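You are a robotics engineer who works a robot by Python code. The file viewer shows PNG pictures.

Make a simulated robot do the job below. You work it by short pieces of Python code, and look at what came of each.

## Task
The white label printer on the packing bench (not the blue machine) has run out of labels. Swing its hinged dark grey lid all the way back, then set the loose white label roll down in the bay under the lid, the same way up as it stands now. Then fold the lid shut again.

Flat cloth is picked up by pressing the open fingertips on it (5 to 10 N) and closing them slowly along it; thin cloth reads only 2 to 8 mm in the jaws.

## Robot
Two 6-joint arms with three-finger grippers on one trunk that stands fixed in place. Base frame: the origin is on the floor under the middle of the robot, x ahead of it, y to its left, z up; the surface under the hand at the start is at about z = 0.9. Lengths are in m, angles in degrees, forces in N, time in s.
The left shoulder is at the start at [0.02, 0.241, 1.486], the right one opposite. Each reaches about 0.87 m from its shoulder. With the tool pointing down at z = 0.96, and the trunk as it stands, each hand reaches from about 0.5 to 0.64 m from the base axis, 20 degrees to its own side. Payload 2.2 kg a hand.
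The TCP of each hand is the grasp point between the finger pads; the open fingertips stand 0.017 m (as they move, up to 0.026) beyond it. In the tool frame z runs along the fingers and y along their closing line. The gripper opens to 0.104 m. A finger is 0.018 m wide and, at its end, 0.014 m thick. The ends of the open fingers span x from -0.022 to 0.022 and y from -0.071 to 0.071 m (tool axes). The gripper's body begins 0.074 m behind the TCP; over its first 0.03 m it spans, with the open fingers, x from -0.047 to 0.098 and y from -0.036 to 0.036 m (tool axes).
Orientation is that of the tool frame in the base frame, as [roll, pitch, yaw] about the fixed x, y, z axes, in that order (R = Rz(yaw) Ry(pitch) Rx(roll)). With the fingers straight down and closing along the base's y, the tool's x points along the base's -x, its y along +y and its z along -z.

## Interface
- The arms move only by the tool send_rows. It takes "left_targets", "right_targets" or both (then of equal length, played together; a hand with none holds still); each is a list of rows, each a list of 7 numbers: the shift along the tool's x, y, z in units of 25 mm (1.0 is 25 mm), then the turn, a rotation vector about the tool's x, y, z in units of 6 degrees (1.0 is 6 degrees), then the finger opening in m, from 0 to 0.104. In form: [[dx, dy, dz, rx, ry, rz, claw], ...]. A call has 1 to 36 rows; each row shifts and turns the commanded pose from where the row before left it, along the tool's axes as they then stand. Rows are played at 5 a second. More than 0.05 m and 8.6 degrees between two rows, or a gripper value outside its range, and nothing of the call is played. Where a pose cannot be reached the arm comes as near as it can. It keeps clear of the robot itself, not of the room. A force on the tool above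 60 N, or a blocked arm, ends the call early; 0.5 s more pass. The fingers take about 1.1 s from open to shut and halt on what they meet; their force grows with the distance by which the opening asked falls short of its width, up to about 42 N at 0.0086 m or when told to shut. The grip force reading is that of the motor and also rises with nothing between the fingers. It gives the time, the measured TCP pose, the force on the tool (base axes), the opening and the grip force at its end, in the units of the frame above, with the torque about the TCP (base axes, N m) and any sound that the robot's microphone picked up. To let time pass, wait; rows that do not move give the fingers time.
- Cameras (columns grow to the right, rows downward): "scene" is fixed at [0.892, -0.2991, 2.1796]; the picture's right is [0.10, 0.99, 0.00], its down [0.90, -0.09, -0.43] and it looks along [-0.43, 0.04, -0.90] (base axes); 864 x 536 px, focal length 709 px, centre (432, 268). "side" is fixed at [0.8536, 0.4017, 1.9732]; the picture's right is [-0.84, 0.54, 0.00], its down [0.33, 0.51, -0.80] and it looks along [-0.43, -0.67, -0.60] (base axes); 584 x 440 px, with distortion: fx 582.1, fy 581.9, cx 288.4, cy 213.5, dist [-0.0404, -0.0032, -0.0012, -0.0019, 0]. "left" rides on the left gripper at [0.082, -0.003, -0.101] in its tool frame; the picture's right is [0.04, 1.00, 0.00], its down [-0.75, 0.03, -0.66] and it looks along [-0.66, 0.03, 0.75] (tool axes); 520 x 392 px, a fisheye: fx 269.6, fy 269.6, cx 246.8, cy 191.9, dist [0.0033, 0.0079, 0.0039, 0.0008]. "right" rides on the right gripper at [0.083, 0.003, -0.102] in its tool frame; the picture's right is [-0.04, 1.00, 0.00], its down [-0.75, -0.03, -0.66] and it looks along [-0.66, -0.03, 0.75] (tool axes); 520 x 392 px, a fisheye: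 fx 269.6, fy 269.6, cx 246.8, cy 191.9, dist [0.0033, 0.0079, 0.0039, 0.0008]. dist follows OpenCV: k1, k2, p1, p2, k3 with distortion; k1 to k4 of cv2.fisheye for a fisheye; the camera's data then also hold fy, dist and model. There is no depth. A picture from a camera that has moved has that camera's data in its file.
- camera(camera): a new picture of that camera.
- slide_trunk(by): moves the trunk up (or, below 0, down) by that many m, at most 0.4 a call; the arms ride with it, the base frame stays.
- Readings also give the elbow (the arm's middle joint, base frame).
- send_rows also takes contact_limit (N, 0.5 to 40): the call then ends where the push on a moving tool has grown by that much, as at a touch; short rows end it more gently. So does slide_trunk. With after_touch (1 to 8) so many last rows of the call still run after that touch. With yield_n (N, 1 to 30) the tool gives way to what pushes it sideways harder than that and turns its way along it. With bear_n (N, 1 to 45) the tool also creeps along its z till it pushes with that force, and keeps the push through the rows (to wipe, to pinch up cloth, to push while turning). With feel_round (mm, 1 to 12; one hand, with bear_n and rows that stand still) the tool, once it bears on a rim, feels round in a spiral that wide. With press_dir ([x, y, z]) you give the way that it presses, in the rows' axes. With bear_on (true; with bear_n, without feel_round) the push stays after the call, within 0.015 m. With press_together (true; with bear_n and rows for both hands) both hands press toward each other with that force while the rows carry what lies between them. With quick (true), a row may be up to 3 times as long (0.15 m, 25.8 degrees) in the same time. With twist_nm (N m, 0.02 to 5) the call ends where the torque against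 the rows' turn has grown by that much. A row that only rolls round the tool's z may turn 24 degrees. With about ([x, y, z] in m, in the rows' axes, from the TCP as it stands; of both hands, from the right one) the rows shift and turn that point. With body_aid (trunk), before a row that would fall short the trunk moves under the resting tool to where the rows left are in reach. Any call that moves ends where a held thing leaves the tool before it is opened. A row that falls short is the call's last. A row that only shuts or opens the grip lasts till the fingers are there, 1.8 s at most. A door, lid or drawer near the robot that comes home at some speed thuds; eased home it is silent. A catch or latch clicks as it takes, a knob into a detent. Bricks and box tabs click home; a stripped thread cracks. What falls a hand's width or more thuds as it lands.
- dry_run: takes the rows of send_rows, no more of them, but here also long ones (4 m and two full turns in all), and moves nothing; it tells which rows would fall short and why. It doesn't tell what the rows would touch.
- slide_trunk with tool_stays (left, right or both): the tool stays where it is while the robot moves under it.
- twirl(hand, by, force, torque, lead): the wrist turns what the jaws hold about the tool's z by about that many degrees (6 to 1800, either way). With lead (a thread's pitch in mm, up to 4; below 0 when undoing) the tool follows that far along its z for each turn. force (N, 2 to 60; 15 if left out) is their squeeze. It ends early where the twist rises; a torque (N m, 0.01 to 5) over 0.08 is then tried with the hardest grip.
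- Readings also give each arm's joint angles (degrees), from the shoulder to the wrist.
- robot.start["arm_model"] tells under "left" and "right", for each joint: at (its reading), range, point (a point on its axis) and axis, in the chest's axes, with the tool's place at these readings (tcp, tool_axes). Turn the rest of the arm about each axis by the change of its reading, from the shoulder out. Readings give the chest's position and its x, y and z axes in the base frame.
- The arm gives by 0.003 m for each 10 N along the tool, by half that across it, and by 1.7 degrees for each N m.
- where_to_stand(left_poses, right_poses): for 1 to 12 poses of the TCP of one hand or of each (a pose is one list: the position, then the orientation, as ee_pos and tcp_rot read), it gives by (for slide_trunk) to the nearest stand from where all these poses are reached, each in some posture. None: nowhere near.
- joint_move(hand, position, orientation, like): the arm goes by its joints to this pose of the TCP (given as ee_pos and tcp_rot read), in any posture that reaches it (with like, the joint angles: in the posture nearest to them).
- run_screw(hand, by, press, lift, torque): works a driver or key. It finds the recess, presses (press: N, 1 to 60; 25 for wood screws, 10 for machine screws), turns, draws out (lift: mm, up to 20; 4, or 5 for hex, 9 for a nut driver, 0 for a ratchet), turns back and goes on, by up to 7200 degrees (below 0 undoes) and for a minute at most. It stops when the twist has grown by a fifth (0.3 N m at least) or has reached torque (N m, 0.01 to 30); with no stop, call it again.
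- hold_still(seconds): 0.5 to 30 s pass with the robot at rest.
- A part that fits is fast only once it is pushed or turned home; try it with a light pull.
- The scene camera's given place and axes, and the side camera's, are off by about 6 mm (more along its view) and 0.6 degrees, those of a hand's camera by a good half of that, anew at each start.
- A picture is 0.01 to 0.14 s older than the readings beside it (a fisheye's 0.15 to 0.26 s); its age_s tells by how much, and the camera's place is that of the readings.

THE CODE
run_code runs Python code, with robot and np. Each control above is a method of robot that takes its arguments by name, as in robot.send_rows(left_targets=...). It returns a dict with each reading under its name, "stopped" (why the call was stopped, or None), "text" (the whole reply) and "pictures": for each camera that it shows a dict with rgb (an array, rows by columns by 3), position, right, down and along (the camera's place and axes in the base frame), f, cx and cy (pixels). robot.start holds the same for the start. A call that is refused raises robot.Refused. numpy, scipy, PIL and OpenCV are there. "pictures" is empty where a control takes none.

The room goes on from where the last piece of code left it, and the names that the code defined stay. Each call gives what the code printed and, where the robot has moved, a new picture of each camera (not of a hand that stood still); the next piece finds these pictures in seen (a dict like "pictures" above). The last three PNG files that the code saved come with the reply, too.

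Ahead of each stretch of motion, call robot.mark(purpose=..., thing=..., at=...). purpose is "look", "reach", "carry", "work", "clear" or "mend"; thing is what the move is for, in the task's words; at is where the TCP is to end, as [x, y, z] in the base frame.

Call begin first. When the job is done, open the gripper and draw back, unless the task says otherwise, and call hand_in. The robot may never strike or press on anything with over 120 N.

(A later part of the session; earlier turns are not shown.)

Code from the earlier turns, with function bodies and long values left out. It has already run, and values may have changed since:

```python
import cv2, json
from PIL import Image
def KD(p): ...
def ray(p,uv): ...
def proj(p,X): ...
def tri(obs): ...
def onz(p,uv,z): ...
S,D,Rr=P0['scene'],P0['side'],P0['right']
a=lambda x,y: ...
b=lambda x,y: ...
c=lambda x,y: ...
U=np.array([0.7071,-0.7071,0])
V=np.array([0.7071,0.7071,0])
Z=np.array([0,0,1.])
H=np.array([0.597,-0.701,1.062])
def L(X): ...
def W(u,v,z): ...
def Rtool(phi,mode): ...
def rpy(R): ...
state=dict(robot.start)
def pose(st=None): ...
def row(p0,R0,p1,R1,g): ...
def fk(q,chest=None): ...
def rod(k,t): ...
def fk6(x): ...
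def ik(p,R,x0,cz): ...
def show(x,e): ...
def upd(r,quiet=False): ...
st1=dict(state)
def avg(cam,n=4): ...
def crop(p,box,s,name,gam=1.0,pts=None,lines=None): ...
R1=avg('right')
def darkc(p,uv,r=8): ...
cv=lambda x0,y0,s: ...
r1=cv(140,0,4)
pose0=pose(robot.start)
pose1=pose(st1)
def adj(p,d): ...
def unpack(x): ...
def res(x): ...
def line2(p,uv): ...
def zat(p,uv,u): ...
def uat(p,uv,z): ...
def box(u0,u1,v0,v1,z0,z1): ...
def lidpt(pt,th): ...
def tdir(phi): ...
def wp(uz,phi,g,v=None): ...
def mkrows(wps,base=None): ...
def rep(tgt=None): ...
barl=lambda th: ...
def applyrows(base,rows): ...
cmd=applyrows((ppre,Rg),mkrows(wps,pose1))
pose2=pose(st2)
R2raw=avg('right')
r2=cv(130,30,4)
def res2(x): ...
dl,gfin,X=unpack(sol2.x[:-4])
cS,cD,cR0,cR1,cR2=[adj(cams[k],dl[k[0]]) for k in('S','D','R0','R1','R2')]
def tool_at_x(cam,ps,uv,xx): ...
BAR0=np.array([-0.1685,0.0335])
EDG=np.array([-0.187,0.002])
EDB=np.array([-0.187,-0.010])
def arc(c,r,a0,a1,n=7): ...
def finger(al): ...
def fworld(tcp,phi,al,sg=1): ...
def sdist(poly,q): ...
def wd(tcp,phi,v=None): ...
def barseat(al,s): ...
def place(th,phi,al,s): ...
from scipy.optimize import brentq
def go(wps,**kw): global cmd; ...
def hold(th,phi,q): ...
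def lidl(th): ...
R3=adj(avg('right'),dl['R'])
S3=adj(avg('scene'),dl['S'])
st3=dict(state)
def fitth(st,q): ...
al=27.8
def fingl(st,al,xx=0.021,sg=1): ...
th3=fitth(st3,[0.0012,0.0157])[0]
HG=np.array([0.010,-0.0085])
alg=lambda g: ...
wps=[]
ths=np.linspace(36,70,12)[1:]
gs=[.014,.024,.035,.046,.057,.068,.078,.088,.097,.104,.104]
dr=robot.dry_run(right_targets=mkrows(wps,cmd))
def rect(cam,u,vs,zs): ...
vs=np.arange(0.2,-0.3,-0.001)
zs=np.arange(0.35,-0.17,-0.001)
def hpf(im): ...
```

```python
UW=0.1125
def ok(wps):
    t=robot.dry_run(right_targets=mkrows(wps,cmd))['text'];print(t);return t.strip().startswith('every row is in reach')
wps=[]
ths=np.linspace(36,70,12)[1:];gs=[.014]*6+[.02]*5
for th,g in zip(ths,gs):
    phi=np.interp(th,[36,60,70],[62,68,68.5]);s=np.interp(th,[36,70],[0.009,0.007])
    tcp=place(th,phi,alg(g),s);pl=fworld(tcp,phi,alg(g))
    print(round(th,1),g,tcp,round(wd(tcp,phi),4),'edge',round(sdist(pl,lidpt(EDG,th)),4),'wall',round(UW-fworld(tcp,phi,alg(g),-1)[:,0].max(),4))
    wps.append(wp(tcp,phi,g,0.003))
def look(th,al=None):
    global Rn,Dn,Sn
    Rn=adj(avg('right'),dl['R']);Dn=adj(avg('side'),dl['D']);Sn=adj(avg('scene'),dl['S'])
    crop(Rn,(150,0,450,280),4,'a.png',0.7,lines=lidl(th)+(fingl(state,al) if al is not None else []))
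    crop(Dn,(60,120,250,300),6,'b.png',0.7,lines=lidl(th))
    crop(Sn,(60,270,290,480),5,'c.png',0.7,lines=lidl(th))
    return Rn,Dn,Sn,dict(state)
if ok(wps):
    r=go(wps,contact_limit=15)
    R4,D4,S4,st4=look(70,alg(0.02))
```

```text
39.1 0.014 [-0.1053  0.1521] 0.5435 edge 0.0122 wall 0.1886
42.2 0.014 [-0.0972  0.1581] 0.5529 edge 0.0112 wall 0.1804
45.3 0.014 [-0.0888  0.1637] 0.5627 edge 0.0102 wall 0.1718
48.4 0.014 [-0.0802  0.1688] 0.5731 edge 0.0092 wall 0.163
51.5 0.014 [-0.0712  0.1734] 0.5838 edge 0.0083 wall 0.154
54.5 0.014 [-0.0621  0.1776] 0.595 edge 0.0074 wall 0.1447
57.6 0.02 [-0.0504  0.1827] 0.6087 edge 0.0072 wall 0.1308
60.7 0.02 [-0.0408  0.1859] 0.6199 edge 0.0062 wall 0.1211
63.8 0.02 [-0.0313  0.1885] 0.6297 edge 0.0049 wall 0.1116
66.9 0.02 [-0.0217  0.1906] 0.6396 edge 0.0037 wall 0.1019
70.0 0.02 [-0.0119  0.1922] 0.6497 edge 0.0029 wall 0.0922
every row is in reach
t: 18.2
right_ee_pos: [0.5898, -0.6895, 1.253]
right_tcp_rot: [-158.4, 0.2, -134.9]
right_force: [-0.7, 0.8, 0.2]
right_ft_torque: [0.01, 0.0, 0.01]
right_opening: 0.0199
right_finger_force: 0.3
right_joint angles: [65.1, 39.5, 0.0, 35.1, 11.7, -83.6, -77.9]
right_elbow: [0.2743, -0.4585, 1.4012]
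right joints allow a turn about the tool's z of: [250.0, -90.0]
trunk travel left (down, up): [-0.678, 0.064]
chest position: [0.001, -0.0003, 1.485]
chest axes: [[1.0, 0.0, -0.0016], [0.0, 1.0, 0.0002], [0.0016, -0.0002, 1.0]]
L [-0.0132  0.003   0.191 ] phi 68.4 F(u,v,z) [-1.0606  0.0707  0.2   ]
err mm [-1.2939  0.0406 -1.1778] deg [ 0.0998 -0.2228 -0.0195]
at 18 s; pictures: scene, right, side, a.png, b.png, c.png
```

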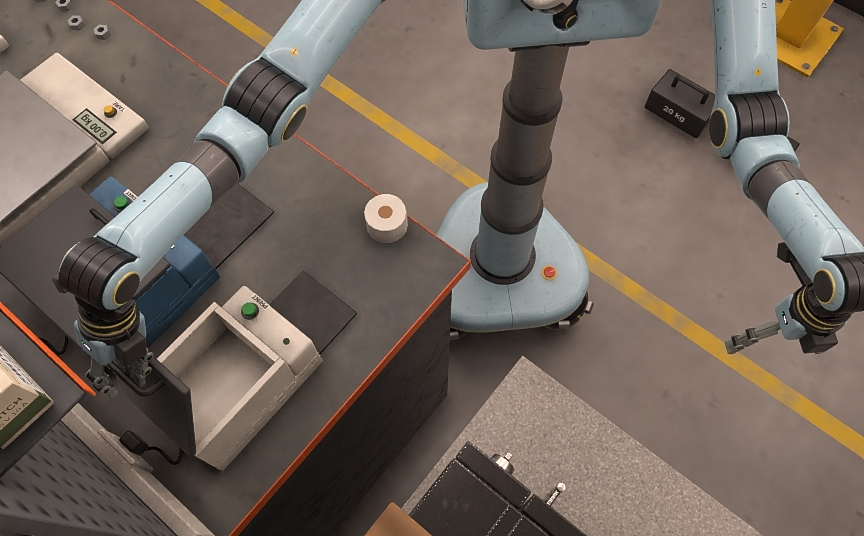

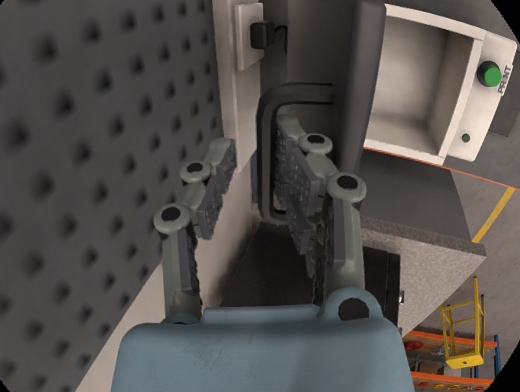

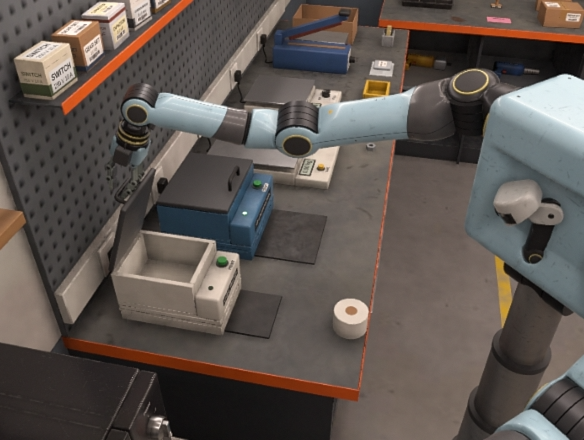

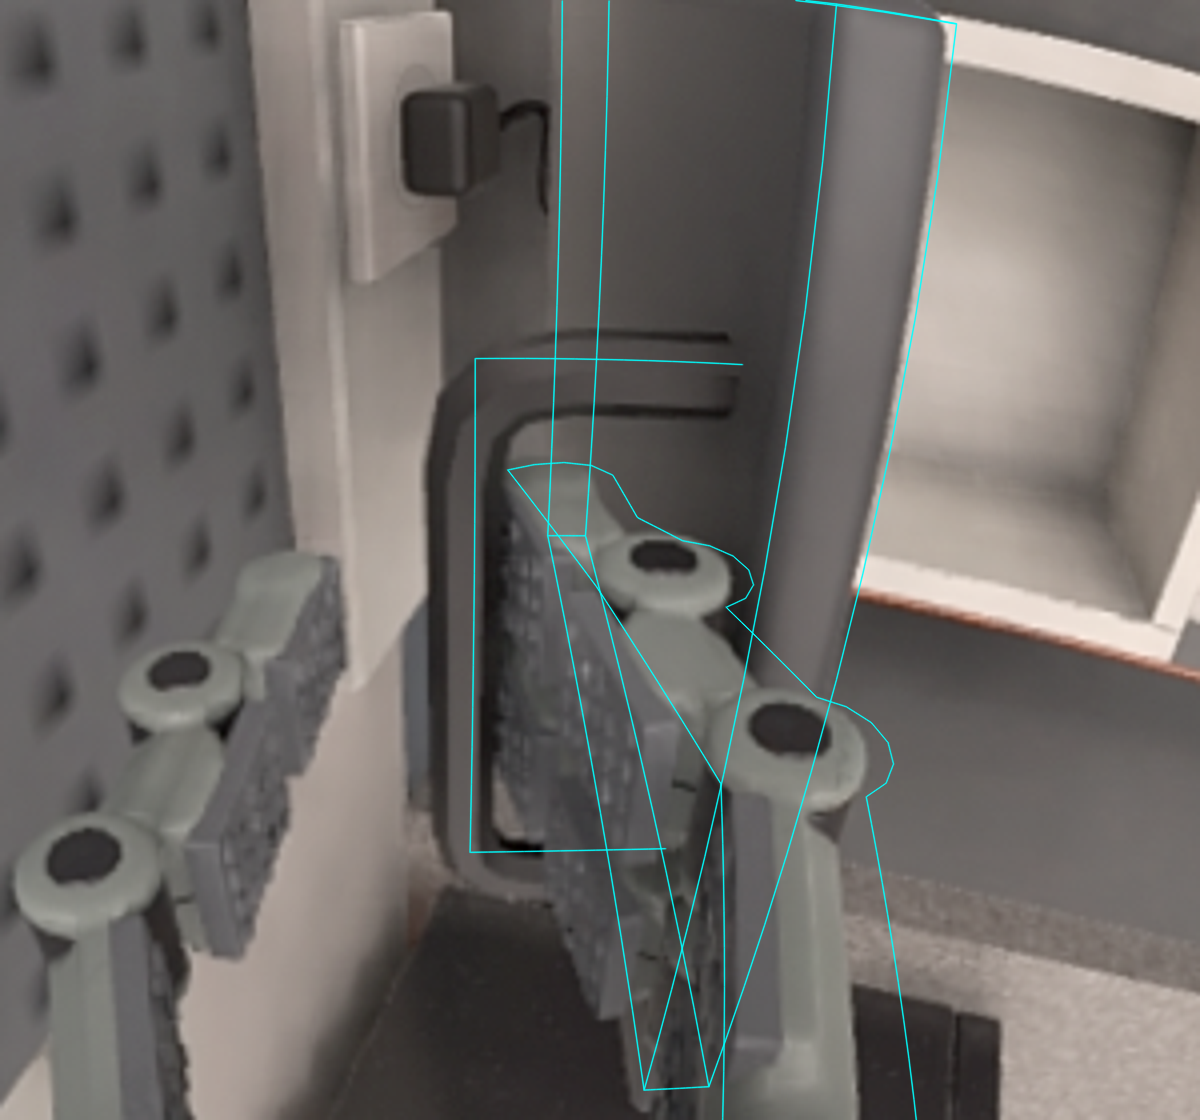

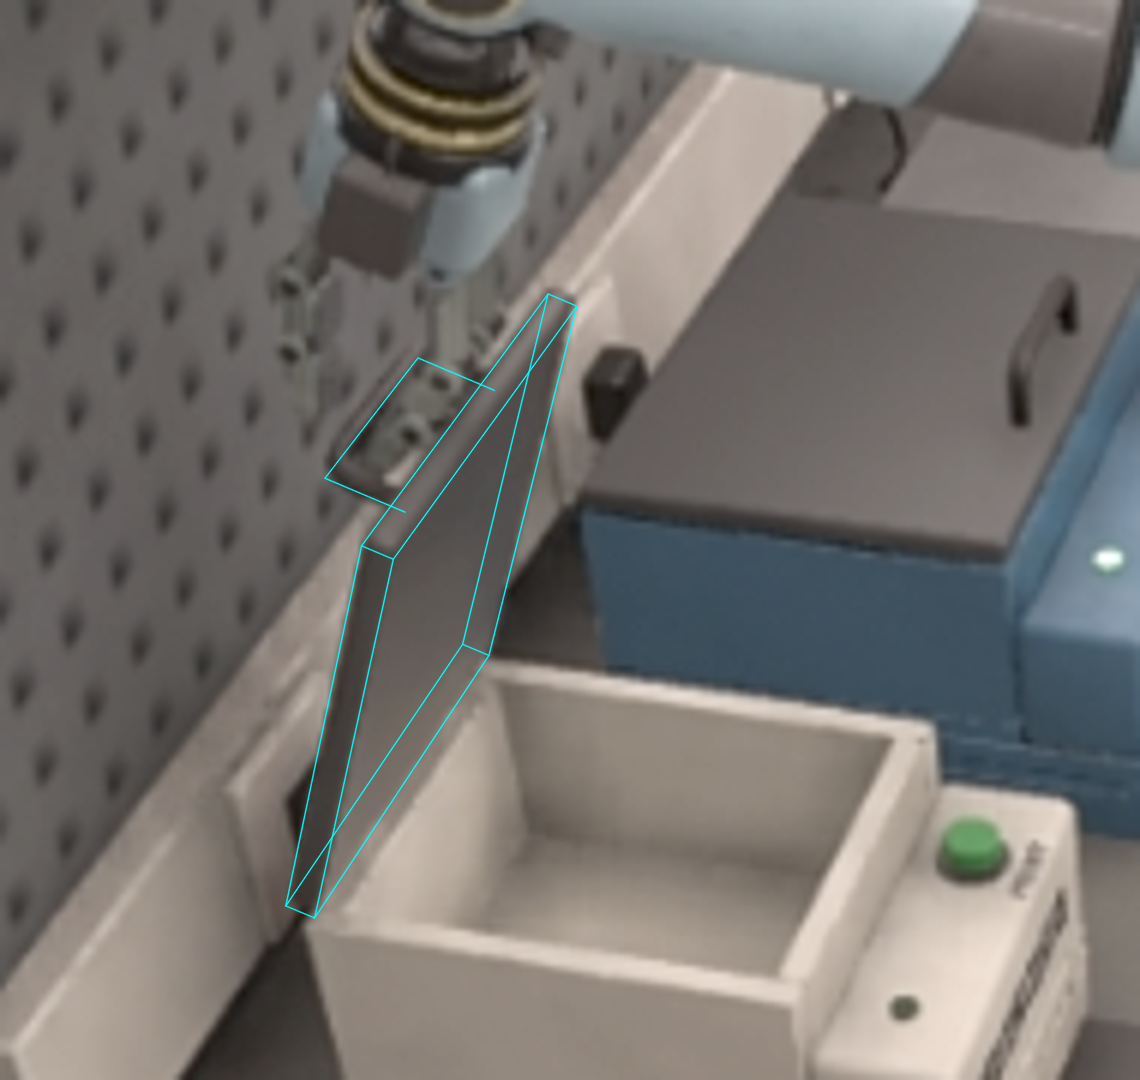

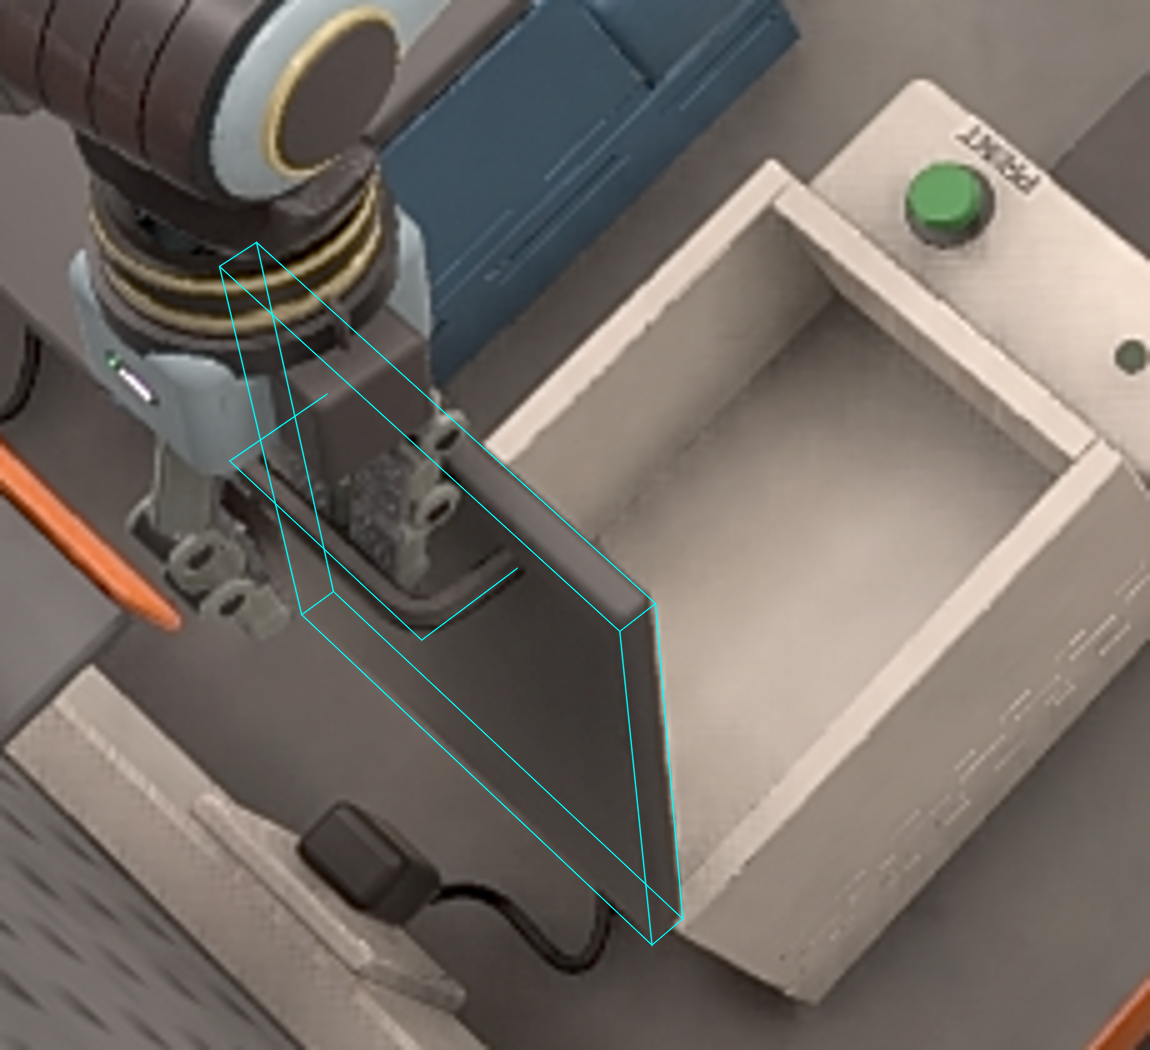

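```python
def campose(p):  # tool pose that belongs to a raw hand-camera picture
    B0=np.stack([Rr['right'],Rr['down'],Rr['along']],1);B=np.stack([p['right'],p['down'],p['along']],1)
    R=B@(pose0[1].T@B0).T;return p['position']-R@(pose0[1].T@(Rr['position']-pose0[0])),R
raw=avg('right');pp=campose(raw);print(L(pp[0]),rpy(pp[1]))
print('R1',L(campose(R1)[0]),L(pose1[0]),rpy(campose(R1)[1]),'R2',L(campose(R2raw)[0]),L(pose2[0]),rpy(campose(R2raw)[1]))
crop(R4,(240,0,400,240),5,'a.png',0.55)
crop(D4,(95,155,175,285),9,'b.png',0.55)
crop(S4,(110,345,215,470),9,'c.png',0.55)
```

```text
[-0.0126  0.0017  0.1925] [-158.2907    0.1235 -134.9144]
R1 [-0.2301 -0.      0.0902] [-0.2277  0.0003  0.0903] [-135.0826    0.0431 -134.9553] R2 [-0.1805  0.0015  0.0451] [-0.1787  0.0023  0.0457] [-137.627    -0.2749 -135.0486]
at 18 s; pictures: a.png, b.png, c.png
```

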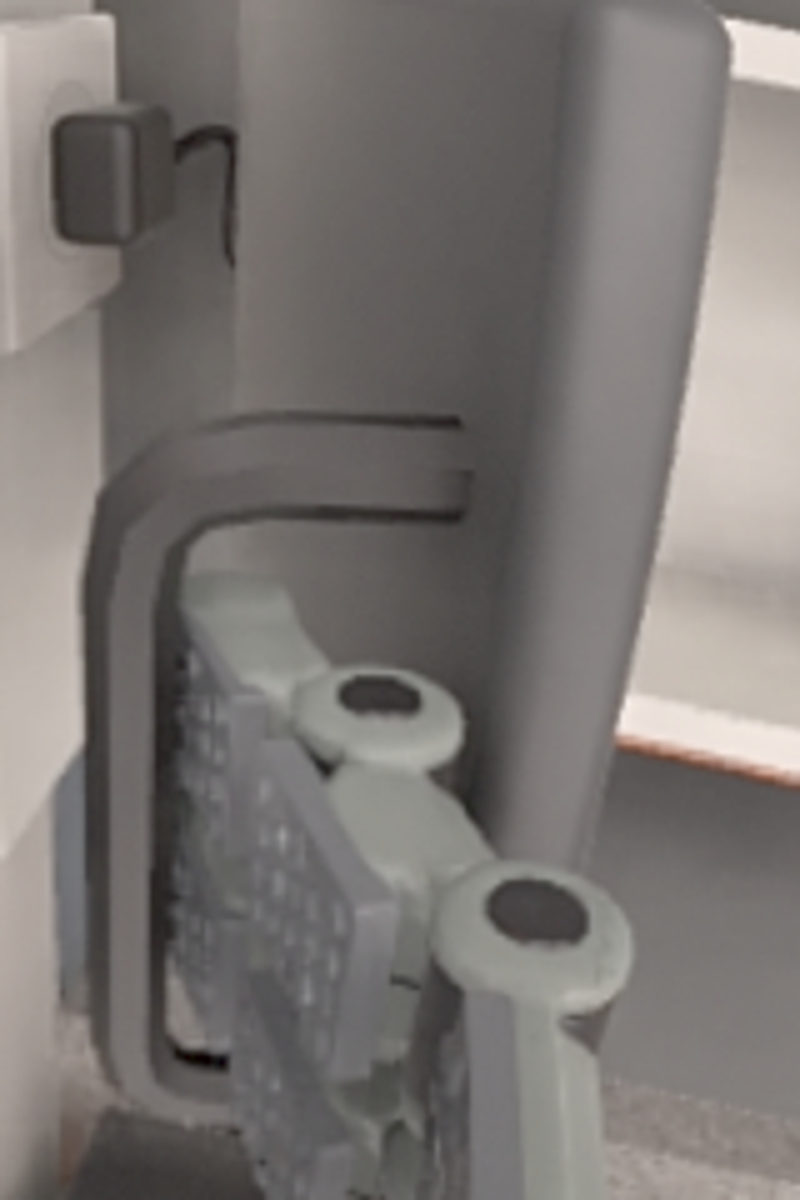

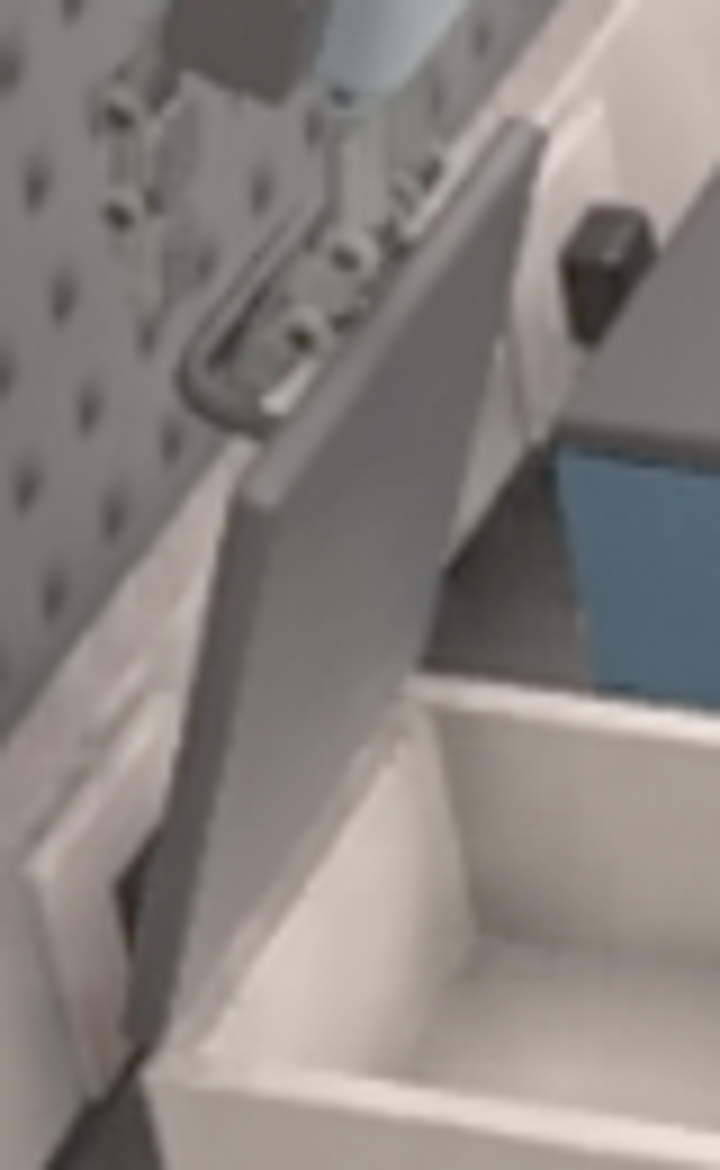

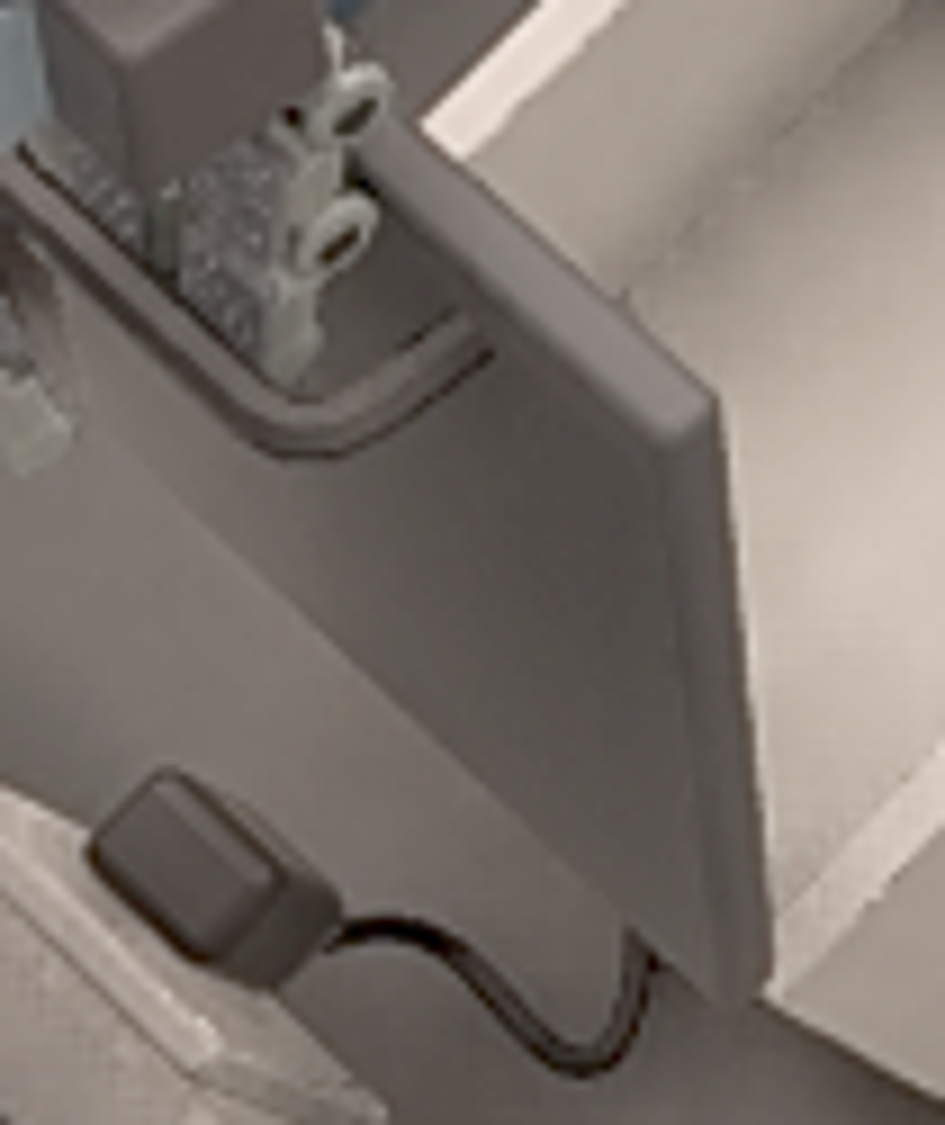

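```python
r4=cv(240,0,5);d4=cv(95,155,9);s4=cv(110,345,9);S5=cv(60,270,5);D6=cv(60,120,6);R4c=cv(150,0,4)
def fit2(ob):
    Am=np.array([line2(p,uv)[0]*w for p,uv,w in ob]);bm=np.array([line2(p,uv)[1]*w for p,uv,w in ob])
    b=np.linalg.lstsq(Am,bm,rcond=None)[0];return b,Am@b-bm
print('bar',fit2([(R4,r4(126,700),1),(S4,s4(150,303),1),(D4,d4(257,291),1)]),'model',lidpt(BAR0,70))
print('foot L',[L(tri([(S4,s4(473,335)),(D4,d4(272,428))])[0])],lidpt([BAR0[0],0.002],70))
for n,o in dict(pd=[(S4,s4(337,246)),(D4,d4(302,338))],pm=[(S4,s4(353,116)),(D4,d4(345,260))]).items():
    X_=tri(o)[0];p,R=pose(st4);print(n,R.T@(X_-p))
print('lid top mid corner',L(tri([(S4,s4(688,420)),(D4,d4(258,495))])[0]),lidpt([-0.186,-0.004],70))
# posts in hand cam
for nm,cam,u1,u2 in[('R4',R4,r4(300,464),r4(210,1092)),('R1',cR1,r1(495,231),r1(500,592))]:
    o,da=ray(cam,u1);_,db=ray(cam,u2);th=70 if nm=='R4' else 0
    av=-np.cos(np.radians(th))*U+np.sin(np.radians(th))*Z
    k=0.080/((db@V)/(db@av)-(da@V)/(da@av));print(nm,'a',(o-W(HG[0],0,HG[1]))@av+k,'v',L(o+da*k/(da@av))[1])
for n,o in dict(inFL=[(S4,S5(1072,461)),(D4,D6(781,972)),(R4,R4c(1153,617))],inFR=[(S4,S5(775,204)),(D4,D6(894,737)),(R4,R4c(1197,122))],inBR=[(D4,D6(492,680)),None],floorFR=[(S4,S5(838,293)),None],floorBR=[(D4,D6(526,830)),None],floorFL=[(R4,R4c(1108,492)),None]).items():
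    if o[1] is not None: print(n,L(tri(o)[0]),tri(o)[1])
    else: print(n,[L(onz(*o[0],H[2]+z)) for z in((-0.010,) if n[:2]=='in' else(-0.08,-0.09,-0.1))])
```

```text
bar (array([-0.0133,  0.1773]), array([-0.0021,  0.0013,  0.0009])) model [-0.0116  0.1736]
foot L [array([-0.0412,  0.0478,  0.1742])] [-0.0412  0.1628]
pd [-0.0216  0.0265 -0.0024]
pm [-0.0214  0.0319 -0.0315]
lid top mid corner [-0.0545  0.085   0.1822] [-0.0528  0.1772]
R4 a 0.1838097686428403 v -0.03692120826935855
R1 a 0.175904312078907 v -0.03461099869647833
inFL [-0.1756  0.0741 -0.0135] [1.0, 1.8, 1.3]
inFR [-0.1663 -0.0744 -0.0265] [11.6, 7.6, 17.0]
inBR [array([ 0.001 , -0.0652, -0.01  ])]
floorFR [array([-0.1731, -0.0592, -0.08  ]), array([-0.1739, -0.0638, -0.09  ]), array([-0.1747, -0.0685, -0.1   ])]
floorBR [array([-0.0091, -0.0512, -0.08  ]), array([-0.0031, -0.0614, -0.09  ]), array([ 0.0028, -0.0716, -0.1   ])]
floorFL [array([-0.1683,  0.0643, -0.08  ]), array([-0.1716,  0.0682, -0.09  ]), array([-0.1749,  0.0721, -0.1   ])]
at 18 s; pictures: none, as the robot has not moved
```

```python
HG=np.array([0.012,-0.0065])
print(lidpt(BAR0,69.7),lidpt([-0.186,-0.004],69.7))
def lidpoly(th): return np.array([lidpt(p,th) for p in([0.010,-0.010],[0.010,0.002],EDG,EDB)])
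def lidclr(pl,th):
    lp=lidpoly(th);return min(min(sdist(pl,q) for q in lp[2:]),min(sdist(lp,q) for q in pl))
tc=L(cmd[0])[[0,2]]
for g in(0.02,0.03,0.04,0.05,0.06,0.07):
    pl=fworld(tc,68.5,alg(g))
    th=next(t for t in np.arange(71,50,-.05) if sdist(pl,lidpt(BAR0,t))<0.005)
    th2=next(t for t in np.arange(55,80,.05) if lidclr(pl,t)<0)
    print(g,'rest',round(th,2),'max',round(th2,2),'clr',round(lidclr(pl,th),4))
```

```text
[-0.0131  0.1767] [-0.0543  0.1801]
0.02 rest 69.5 max 70.7 clr 0.0039
0.03 rest 67.95 max 69.55 clr 0.0054
0.04 rest 66.5 max 68.45 clr 0.0065
0.05 rest 65.05 max 67.35 clr 0.0077
0.06 rest 63.65 max 66.25 clr 0.009
0.07 rest 61.75 max 64.85 clr 0.0106
at 18 s; pictures: none, as the robot has not moved
```

```python
r=go([(cmd[0],cmd[1],g) for g in(0.028,0.036,0.042)])
R5,D5,S5_,st5=look(67,None)
crop(R5,(240,0,420,240),5,'a.png',0.55)
crop(S5_,(100,335,215,470),8,'c.png',0.55)
```

```text
t: 19.6
right_ee_pos: [0.5903, -0.689, 1.2528]
right_tcp_rot: [-158.5, 0.1, -134.9]
right_force: [-0.3, -0.2, -0.3]
right_mean force: [-0.39, 0.39, -0.34]
right_ft_torque: [-0.01, 0.0, -0.03]
right_opening: 0.0425
right_finger_force: 0.8
right_joint angles: [65.5, 39.3, 0.0, 34.5, 11.4, -83.4, -78.0]
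right_elbow: [0.2729, -0.4598, 1.4011]
right joints allow a turn about the tool's z of: [250.0, -90.0]
trunk travel left (down, up): [-0.678, 0.064]
chest position: [0.0007, -0.0003, 1.485]
chest axes: [[1.0, -0.0001, -0.0014], [0.0001, 1.0, 0.0002], [0.0014, -0.0002, 1.0]]
L [-0.0132  0.0037  0.1908] phi 68.5 F(u,v,z) [-0.0707 -0.3535 -0.3   ]
err mm [-1.2939  0.7477 -1.3778] deg [-0.0001 -0.1297 -0.0564]
at 20 s; pictures: scene, right, side, b.png, a.png, c.png
```

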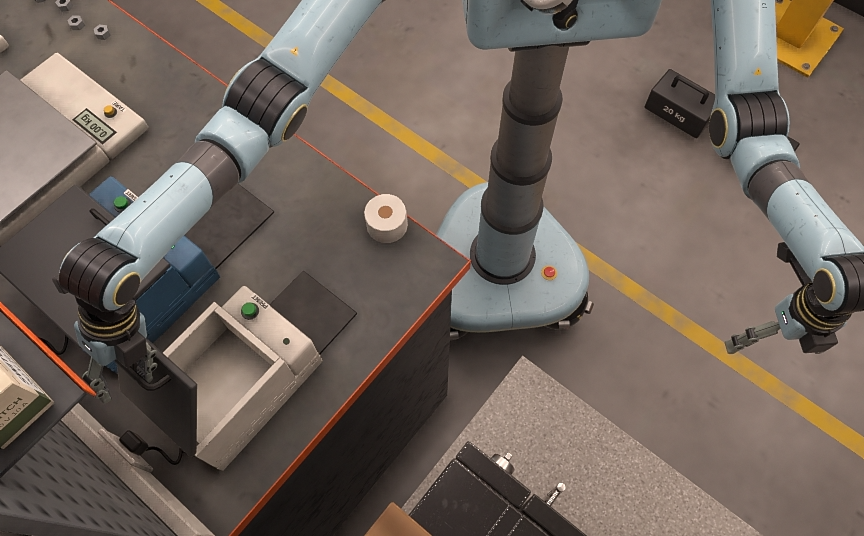

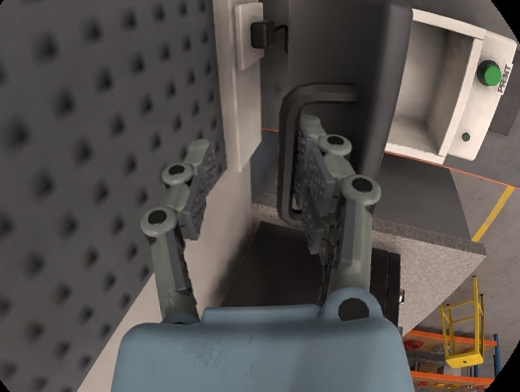

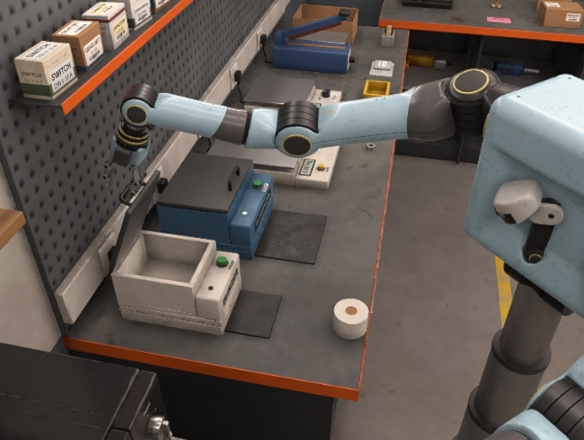

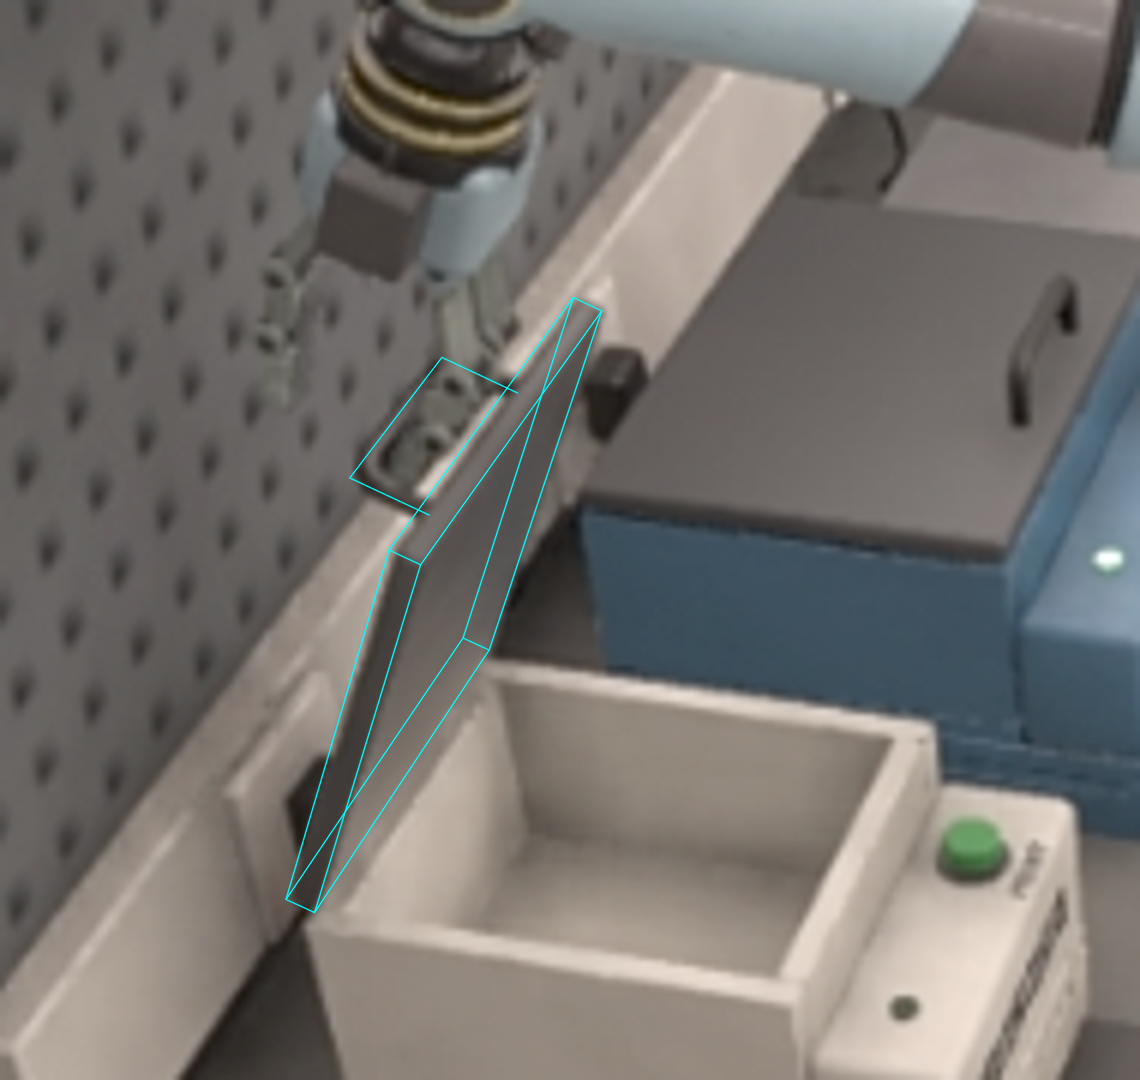

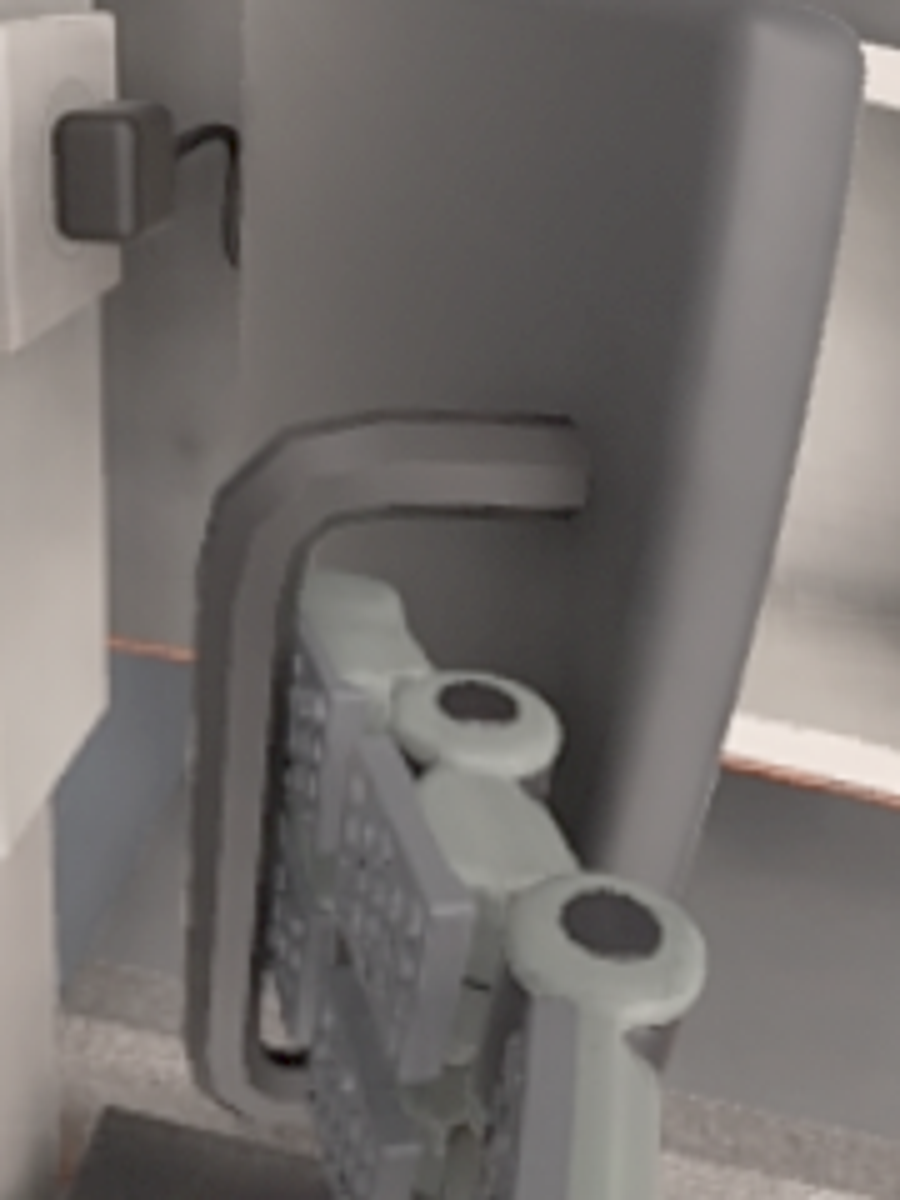

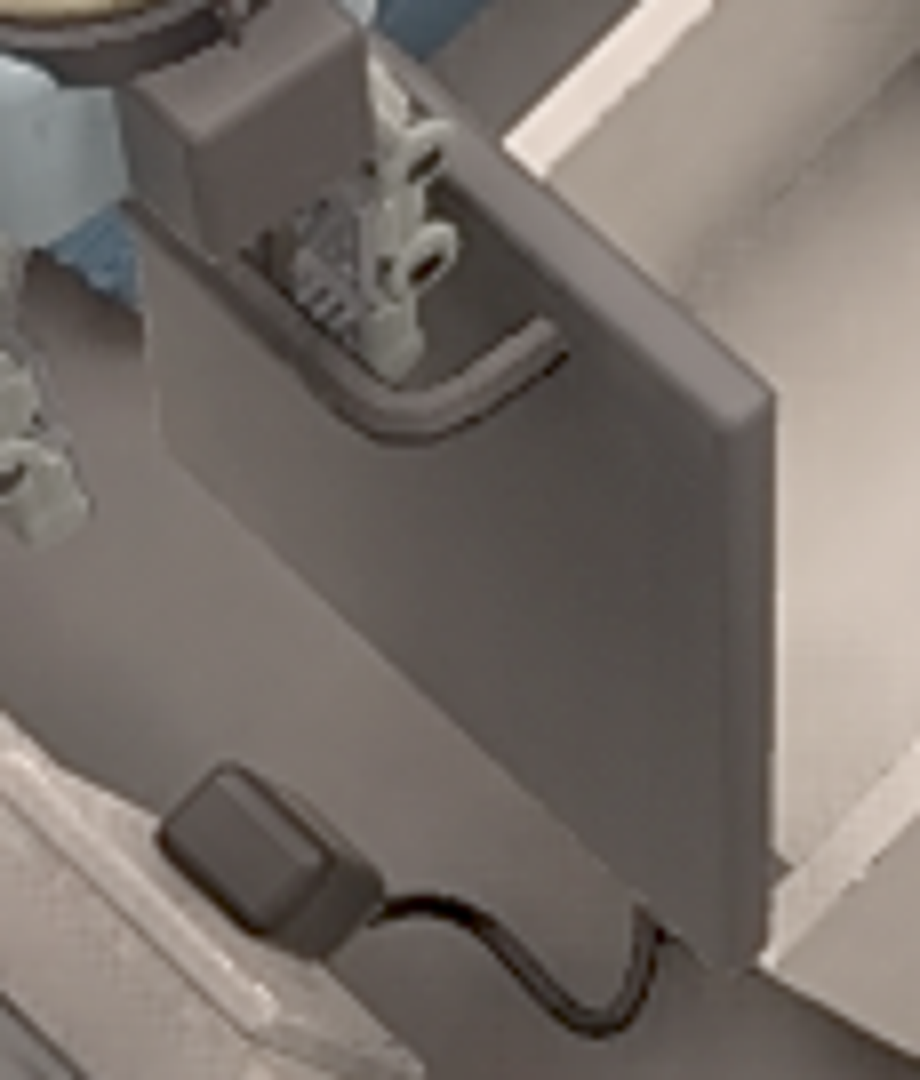

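```python
def dens(pl,n=6):
    return np.concatenate([np.linspace(pl[i],pl[(i+1)%len(pl)],n,endpoint=False) for i in range(len(pl))])
RB=np.linalg.norm(BAR0-HG)
def seat(th,phi,al,clr=0.0):
    # tcp where the lower finger touches the bar with its tip and clears the lid edge by clr (shallow branch)
    z,y=tdir(phi);f=finger(al);B_=lidpt(BAR0,th);best=None
    for a_ in np.arange(100,-100,-1.0):   # contact normal in tool (y,z), from the finger's back round to its pad
        n=np.array([np.sin(np.radians(a_)),np.cos(np.radians(a_))])
        tip=f[:5];w=np.exp((tip@n-(tip@n).max())/0.00015);q=(w@tip)/w.sum()+0.005*n
        nw=n[0]*y+n[1]*z;rad=(B_-HG)/RB;tan=np.array([rad[1],-rad[0]])
        if nw@tan<0: continue
        tcp=B_-q[0]*y-q[1]*z;pl=fworld(tcp,phi,al)
        if sdist(pl,lidpt(EDG,th))<clr: break
        best=(tcp,RB+.005-np.linalg.norm(dens(pl)-HG,axis=1).min(),np.degrees(np.arcsin(nw@tan)))
    return best
for th in(80,84,86,88,90,92):
    o=[]
    for al in(-3,5,10,15,20):
        phi=brentq(lambda f:wd(place(th,f,al,-100),f,-0.004)-0.660,15,89)
        b_=seat(th,phi,al)
        if b_ is None: o.append('none');continue
        for _ in range(3):
            phi-=(wd(b_[0],phi,-0.004)-0.660)/0.0033;b_=seat(th,phi,al) or b_
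        o.append(f"al {al} phi {phi:.1f} eng {b_[1]*1000:.1f} n {b_[2]:.0f} wall {(UW-fworld(b_[0],phi,al,-1)[:,0].max())*1000:.0f}")
    print(th,' | '.join(o))
print(darkc(R5,(335,140),13),darkc(R5,(362,184),13),tool_at_x(cR2,pose2,darkc(R5,(335,140),13)[0],0.0226))
```

```text
80 al -3 phi 65.1 eng 7.6 n 55 wall 72 | al 5 phi 62.2 eng 9.2 n 79 wall 51 | al 10 phi 60.1 eng 10.4 n 81 wall 37 | al 15 phi 57.5 eng 12.7 n 46 wall 23 | al 20 phi 55.3 eng 12.5 n 44 wall 10
84 al -3 phi 60.7 eng 4.9 n 48 wall 58 | al 5 phi 57.9 eng 6.3 n 54 wall 37 | al 10 phi 56.2 eng 7.6 n 55 wall 25 | al 15 phi 54.3 eng 8.5 n 67 wall 13 | al 20 phi 52.2 eng 9.6 n 86 wall 2
86 al -3 phi 58.4 eng 3.7 n 47 wall 51 | al 5 phi 55.7 eng 5.3 n 49 wall 30 | al 10 phi 53.9 eng 6.2 n 54 wall 18 | al 15 phi 52.0 eng 7.1 n 54 wall 7 | al 20 phi 50.2 eng 8.2 n 60 wall -3
88 al -3 phi 55.9 eng 2.3 n 35 wall 43 | al 5 phi 53.3 eng 3.9 n 47 wall 23 | al 10 phi 51.6 eng 4.9 n 48 wall 12 | al 15 phi 49.7 eng 5.7 n 52 wall 1 | al 20 phi 47.9 eng 7.0 n 55 wall -8
90 al -3 phi 53.5 eng 1.2 n 33 wall 35 | al 5 phi 50.9 eng 2.6 n 37 wall 17 | al 10 phi 49.2 eng 3.7 n 47 wall 6 | al 15 phi 47.3 eng 4.4 n 47 wall -5 | al 20 phi 45.5 eng 5.5 n 50 wall -13
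92 al -3 phi 51.0 eng 0.5 n 22 wall 28 | al 5 phi 48.4 eng 1.6 n 34 wall 10 | al 10 phi 46.6 eng 2.3 n 35 wall -1 | al 15 phi 44.9 eng 3.2 n 45 wall -10 | al 20 phi 42.9 eng 4.2 n 48 wall -18
((np.float64(335.18333333333334), np.float64(140.11666666666667)), np.int64(120)) ((np.float64(361.8165938864629), np.float64(184.5764192139738)), np.int64(229)) [ 0.0226  0.0361 -0.0024]
at 20 s; pictures: none, as the robot has not moved
```

```python
VT=0.0;WD=0.6595
def seatw(th,g,clr):
    al=alg(g);phi=brentq(lambda f:wd(place(th,f,al,-100),f,VT)-WD,15,89);b_=seat(th,phi,al,clr)
    for _ in range(3):
        phi-=(wd(b_[0],phi,VT)-WD)/0.0033;b_=seat(th,phi,al,clr) or b_
    return b_[0],phi
def info(th,tcp,phi,g):
    pl=fworld(tcp,phi,alg(g))
    print(f"th {th:.1f} g {g:.3f} tcp {tcp} phi {phi:.1f} wd {wd(tcp,phi,VT):.4f} lidclr {lidclr(pl,th)*1000:.1f} bar {sdist(pl,lidpt(BAR0,th))*1000-5:.1f} eng {(RB+.005-np.linalg.norm(dens(pl)-HG,axis=1).min())*1000:.1f} wall {(UW-fworld(tcp,phi,alg(g),-1)[:,0].max())*1000:.0f}")
wps=[]
for th,g,s,w_,v in[(68,.049,.012,.654,.002),(70,.056,.010,.657,.001),(72,.056,.008,.659,0),(74,.056,.005,WD,0),(76,.056,.001,WD,0),(78,.056,-20,WD,0)]:
    phi=brentq(lambda f:wd(place(th,f,alg(g),s),f,v)-w_,15,89);tcp=place(th,phi,alg(g),s);info(th,tcp,phi,g);wps.append(wp(tcp,phi,g,v))
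for th in(80,82,84):
    tcp,phi=seatw(th,.056,0.0005);info(th,tcp,phi,.056);wps.append(wp(tcp,phi,.056,VT))
more=[]
for th in(86,88,90,91):
    tcp,phi=seatw(th,.056,-0.0005);info(th,tcp,phi,.056);more.append(wp(tcp,phi,.056,VT))
if ok(wps+more):
    r=go(wps,contact_limit=10)
    R6,D6_,S6,st6=look(84,None)
    crop(R6,(240,0,460,260),4,'a.png',0.55,lines=lidl(84))
    crop(D6_,(70,140,160,230),11,'b.png',0.55)
    crop(S6,(80,340,210,470),8,'c.png',0.55,lines=lidl(84))
```

```text
th 68.0 g 0.049 tcp [-0.0044  0.1962] phi 67.7 wd 0.6537 lidclr 6.4 bar -0.0 eng 20.4 wall 73
th 70.0 g 0.056 tcp [0.0035 0.2006] phi 66.3 wd 0.6569 lidclr 5.8 bar -0.0 eng 18.7 wall 62
th 72.0 g 0.056 tcp [0.0087 0.2033] phi 65.4 wd 0.6590 lidclr 4.6 bar 0.0 eng 17.3 wall 57
th 74.0 g 0.056 tcp [0.0131 0.2067] phi 64.3 wd 0.6595 lidclr 3.3 bar -0.0 eng 15.0 wall 53
th 76.0 g 0.056 tcp [0.017  0.2107] phi 63.1 wd 0.6595 lidclr 2.2 bar 0.0 eng 12.0 wall 49
th 78.0 g 0.056 tcp [0.0216 0.2135] phi 61.7 wd 0.6595 lidclr 1.6 bar 0.0 eng 10.1 wall 44
th 80.0 g 0.056 tcp [0.0269 0.215 ] phi 60.1 wd 0.6595 lidclr 0.5 bar -0.0 eng 9.5 wall 39
th 82.0 g 0.056 tcp [0.0328 0.2172] phi 58.2 wd 0.6595 lidclr 0.5 bar -0.0 eng 8.2 wall 33
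th 84.0 g 0.056 tcp [0.0397 0.2192] phi 56.0 wd 0.6595 lidclr 0.8 bar -0.0 eng 6.8 wall 26
th 86.0 g 0.056 tcp [0.0456 0.2197] phi 53.9 wd 0.6595 lidclr -0.4 bar -0.0 eng 6.4 wall 20
th 88.0 g 0.056 tcp [0.0523 0.2207] phi 51.6 wd 0.6595 lidclr -0.3 bar -0.0 eng 5.1 wall 14
th 90.0 g 0.056 tcp [0.0589 0.2215] phi 49.2 wd 0.6595 lidclr -0.2 bar -0.0 eng 3.6 wall 7
th 91.0 g 0.056 tcp [0.0621 0.2216] phi 48.0 wd 0.6595 lidclr -0.4 bar -0.0 eng 3.0 wall 4
every row is in reach
t: 22.6
right_ee_pos: [0.6256, -0.7295, 1.2833]
right_tcp_rot: [-146.1, -0.1, -135.1]
right_force: [-1.1, 0.6, 1.4]
right_ft_torque: [0.02, -0.02, 0.01]
right_opening: 0.056
right_finger_force: 0.1
right_joint angles: [73.4, 38.6, 0.0, 23.0, 4.7, -66.3, -79.9]
right_elbow: [0.2859, -0.452, 1.4363]
right joints allow a turn about the tool's z of: [250.0, -90.0]
trunk travel left (down, up): [-0.678, 0.064]
chest position: [0.0006, -0.0001, 1.485]
chest axes: [[1.0, 0.0, -0.0013], [0.0, 1.0, 0.0], [0.0013, 0.0, 1.0]]
L [0.0404 0.0001 0.2213] phi 56.1 F(u,v,z) [-1.2021 -0.3536  1.4   ]
err mm [0.6668 0.0707 2.1437] deg [-0.1456  0.1388  0.0271]
at 23 s; pictures: scene, right, side, a.png, b.png, c.png
```

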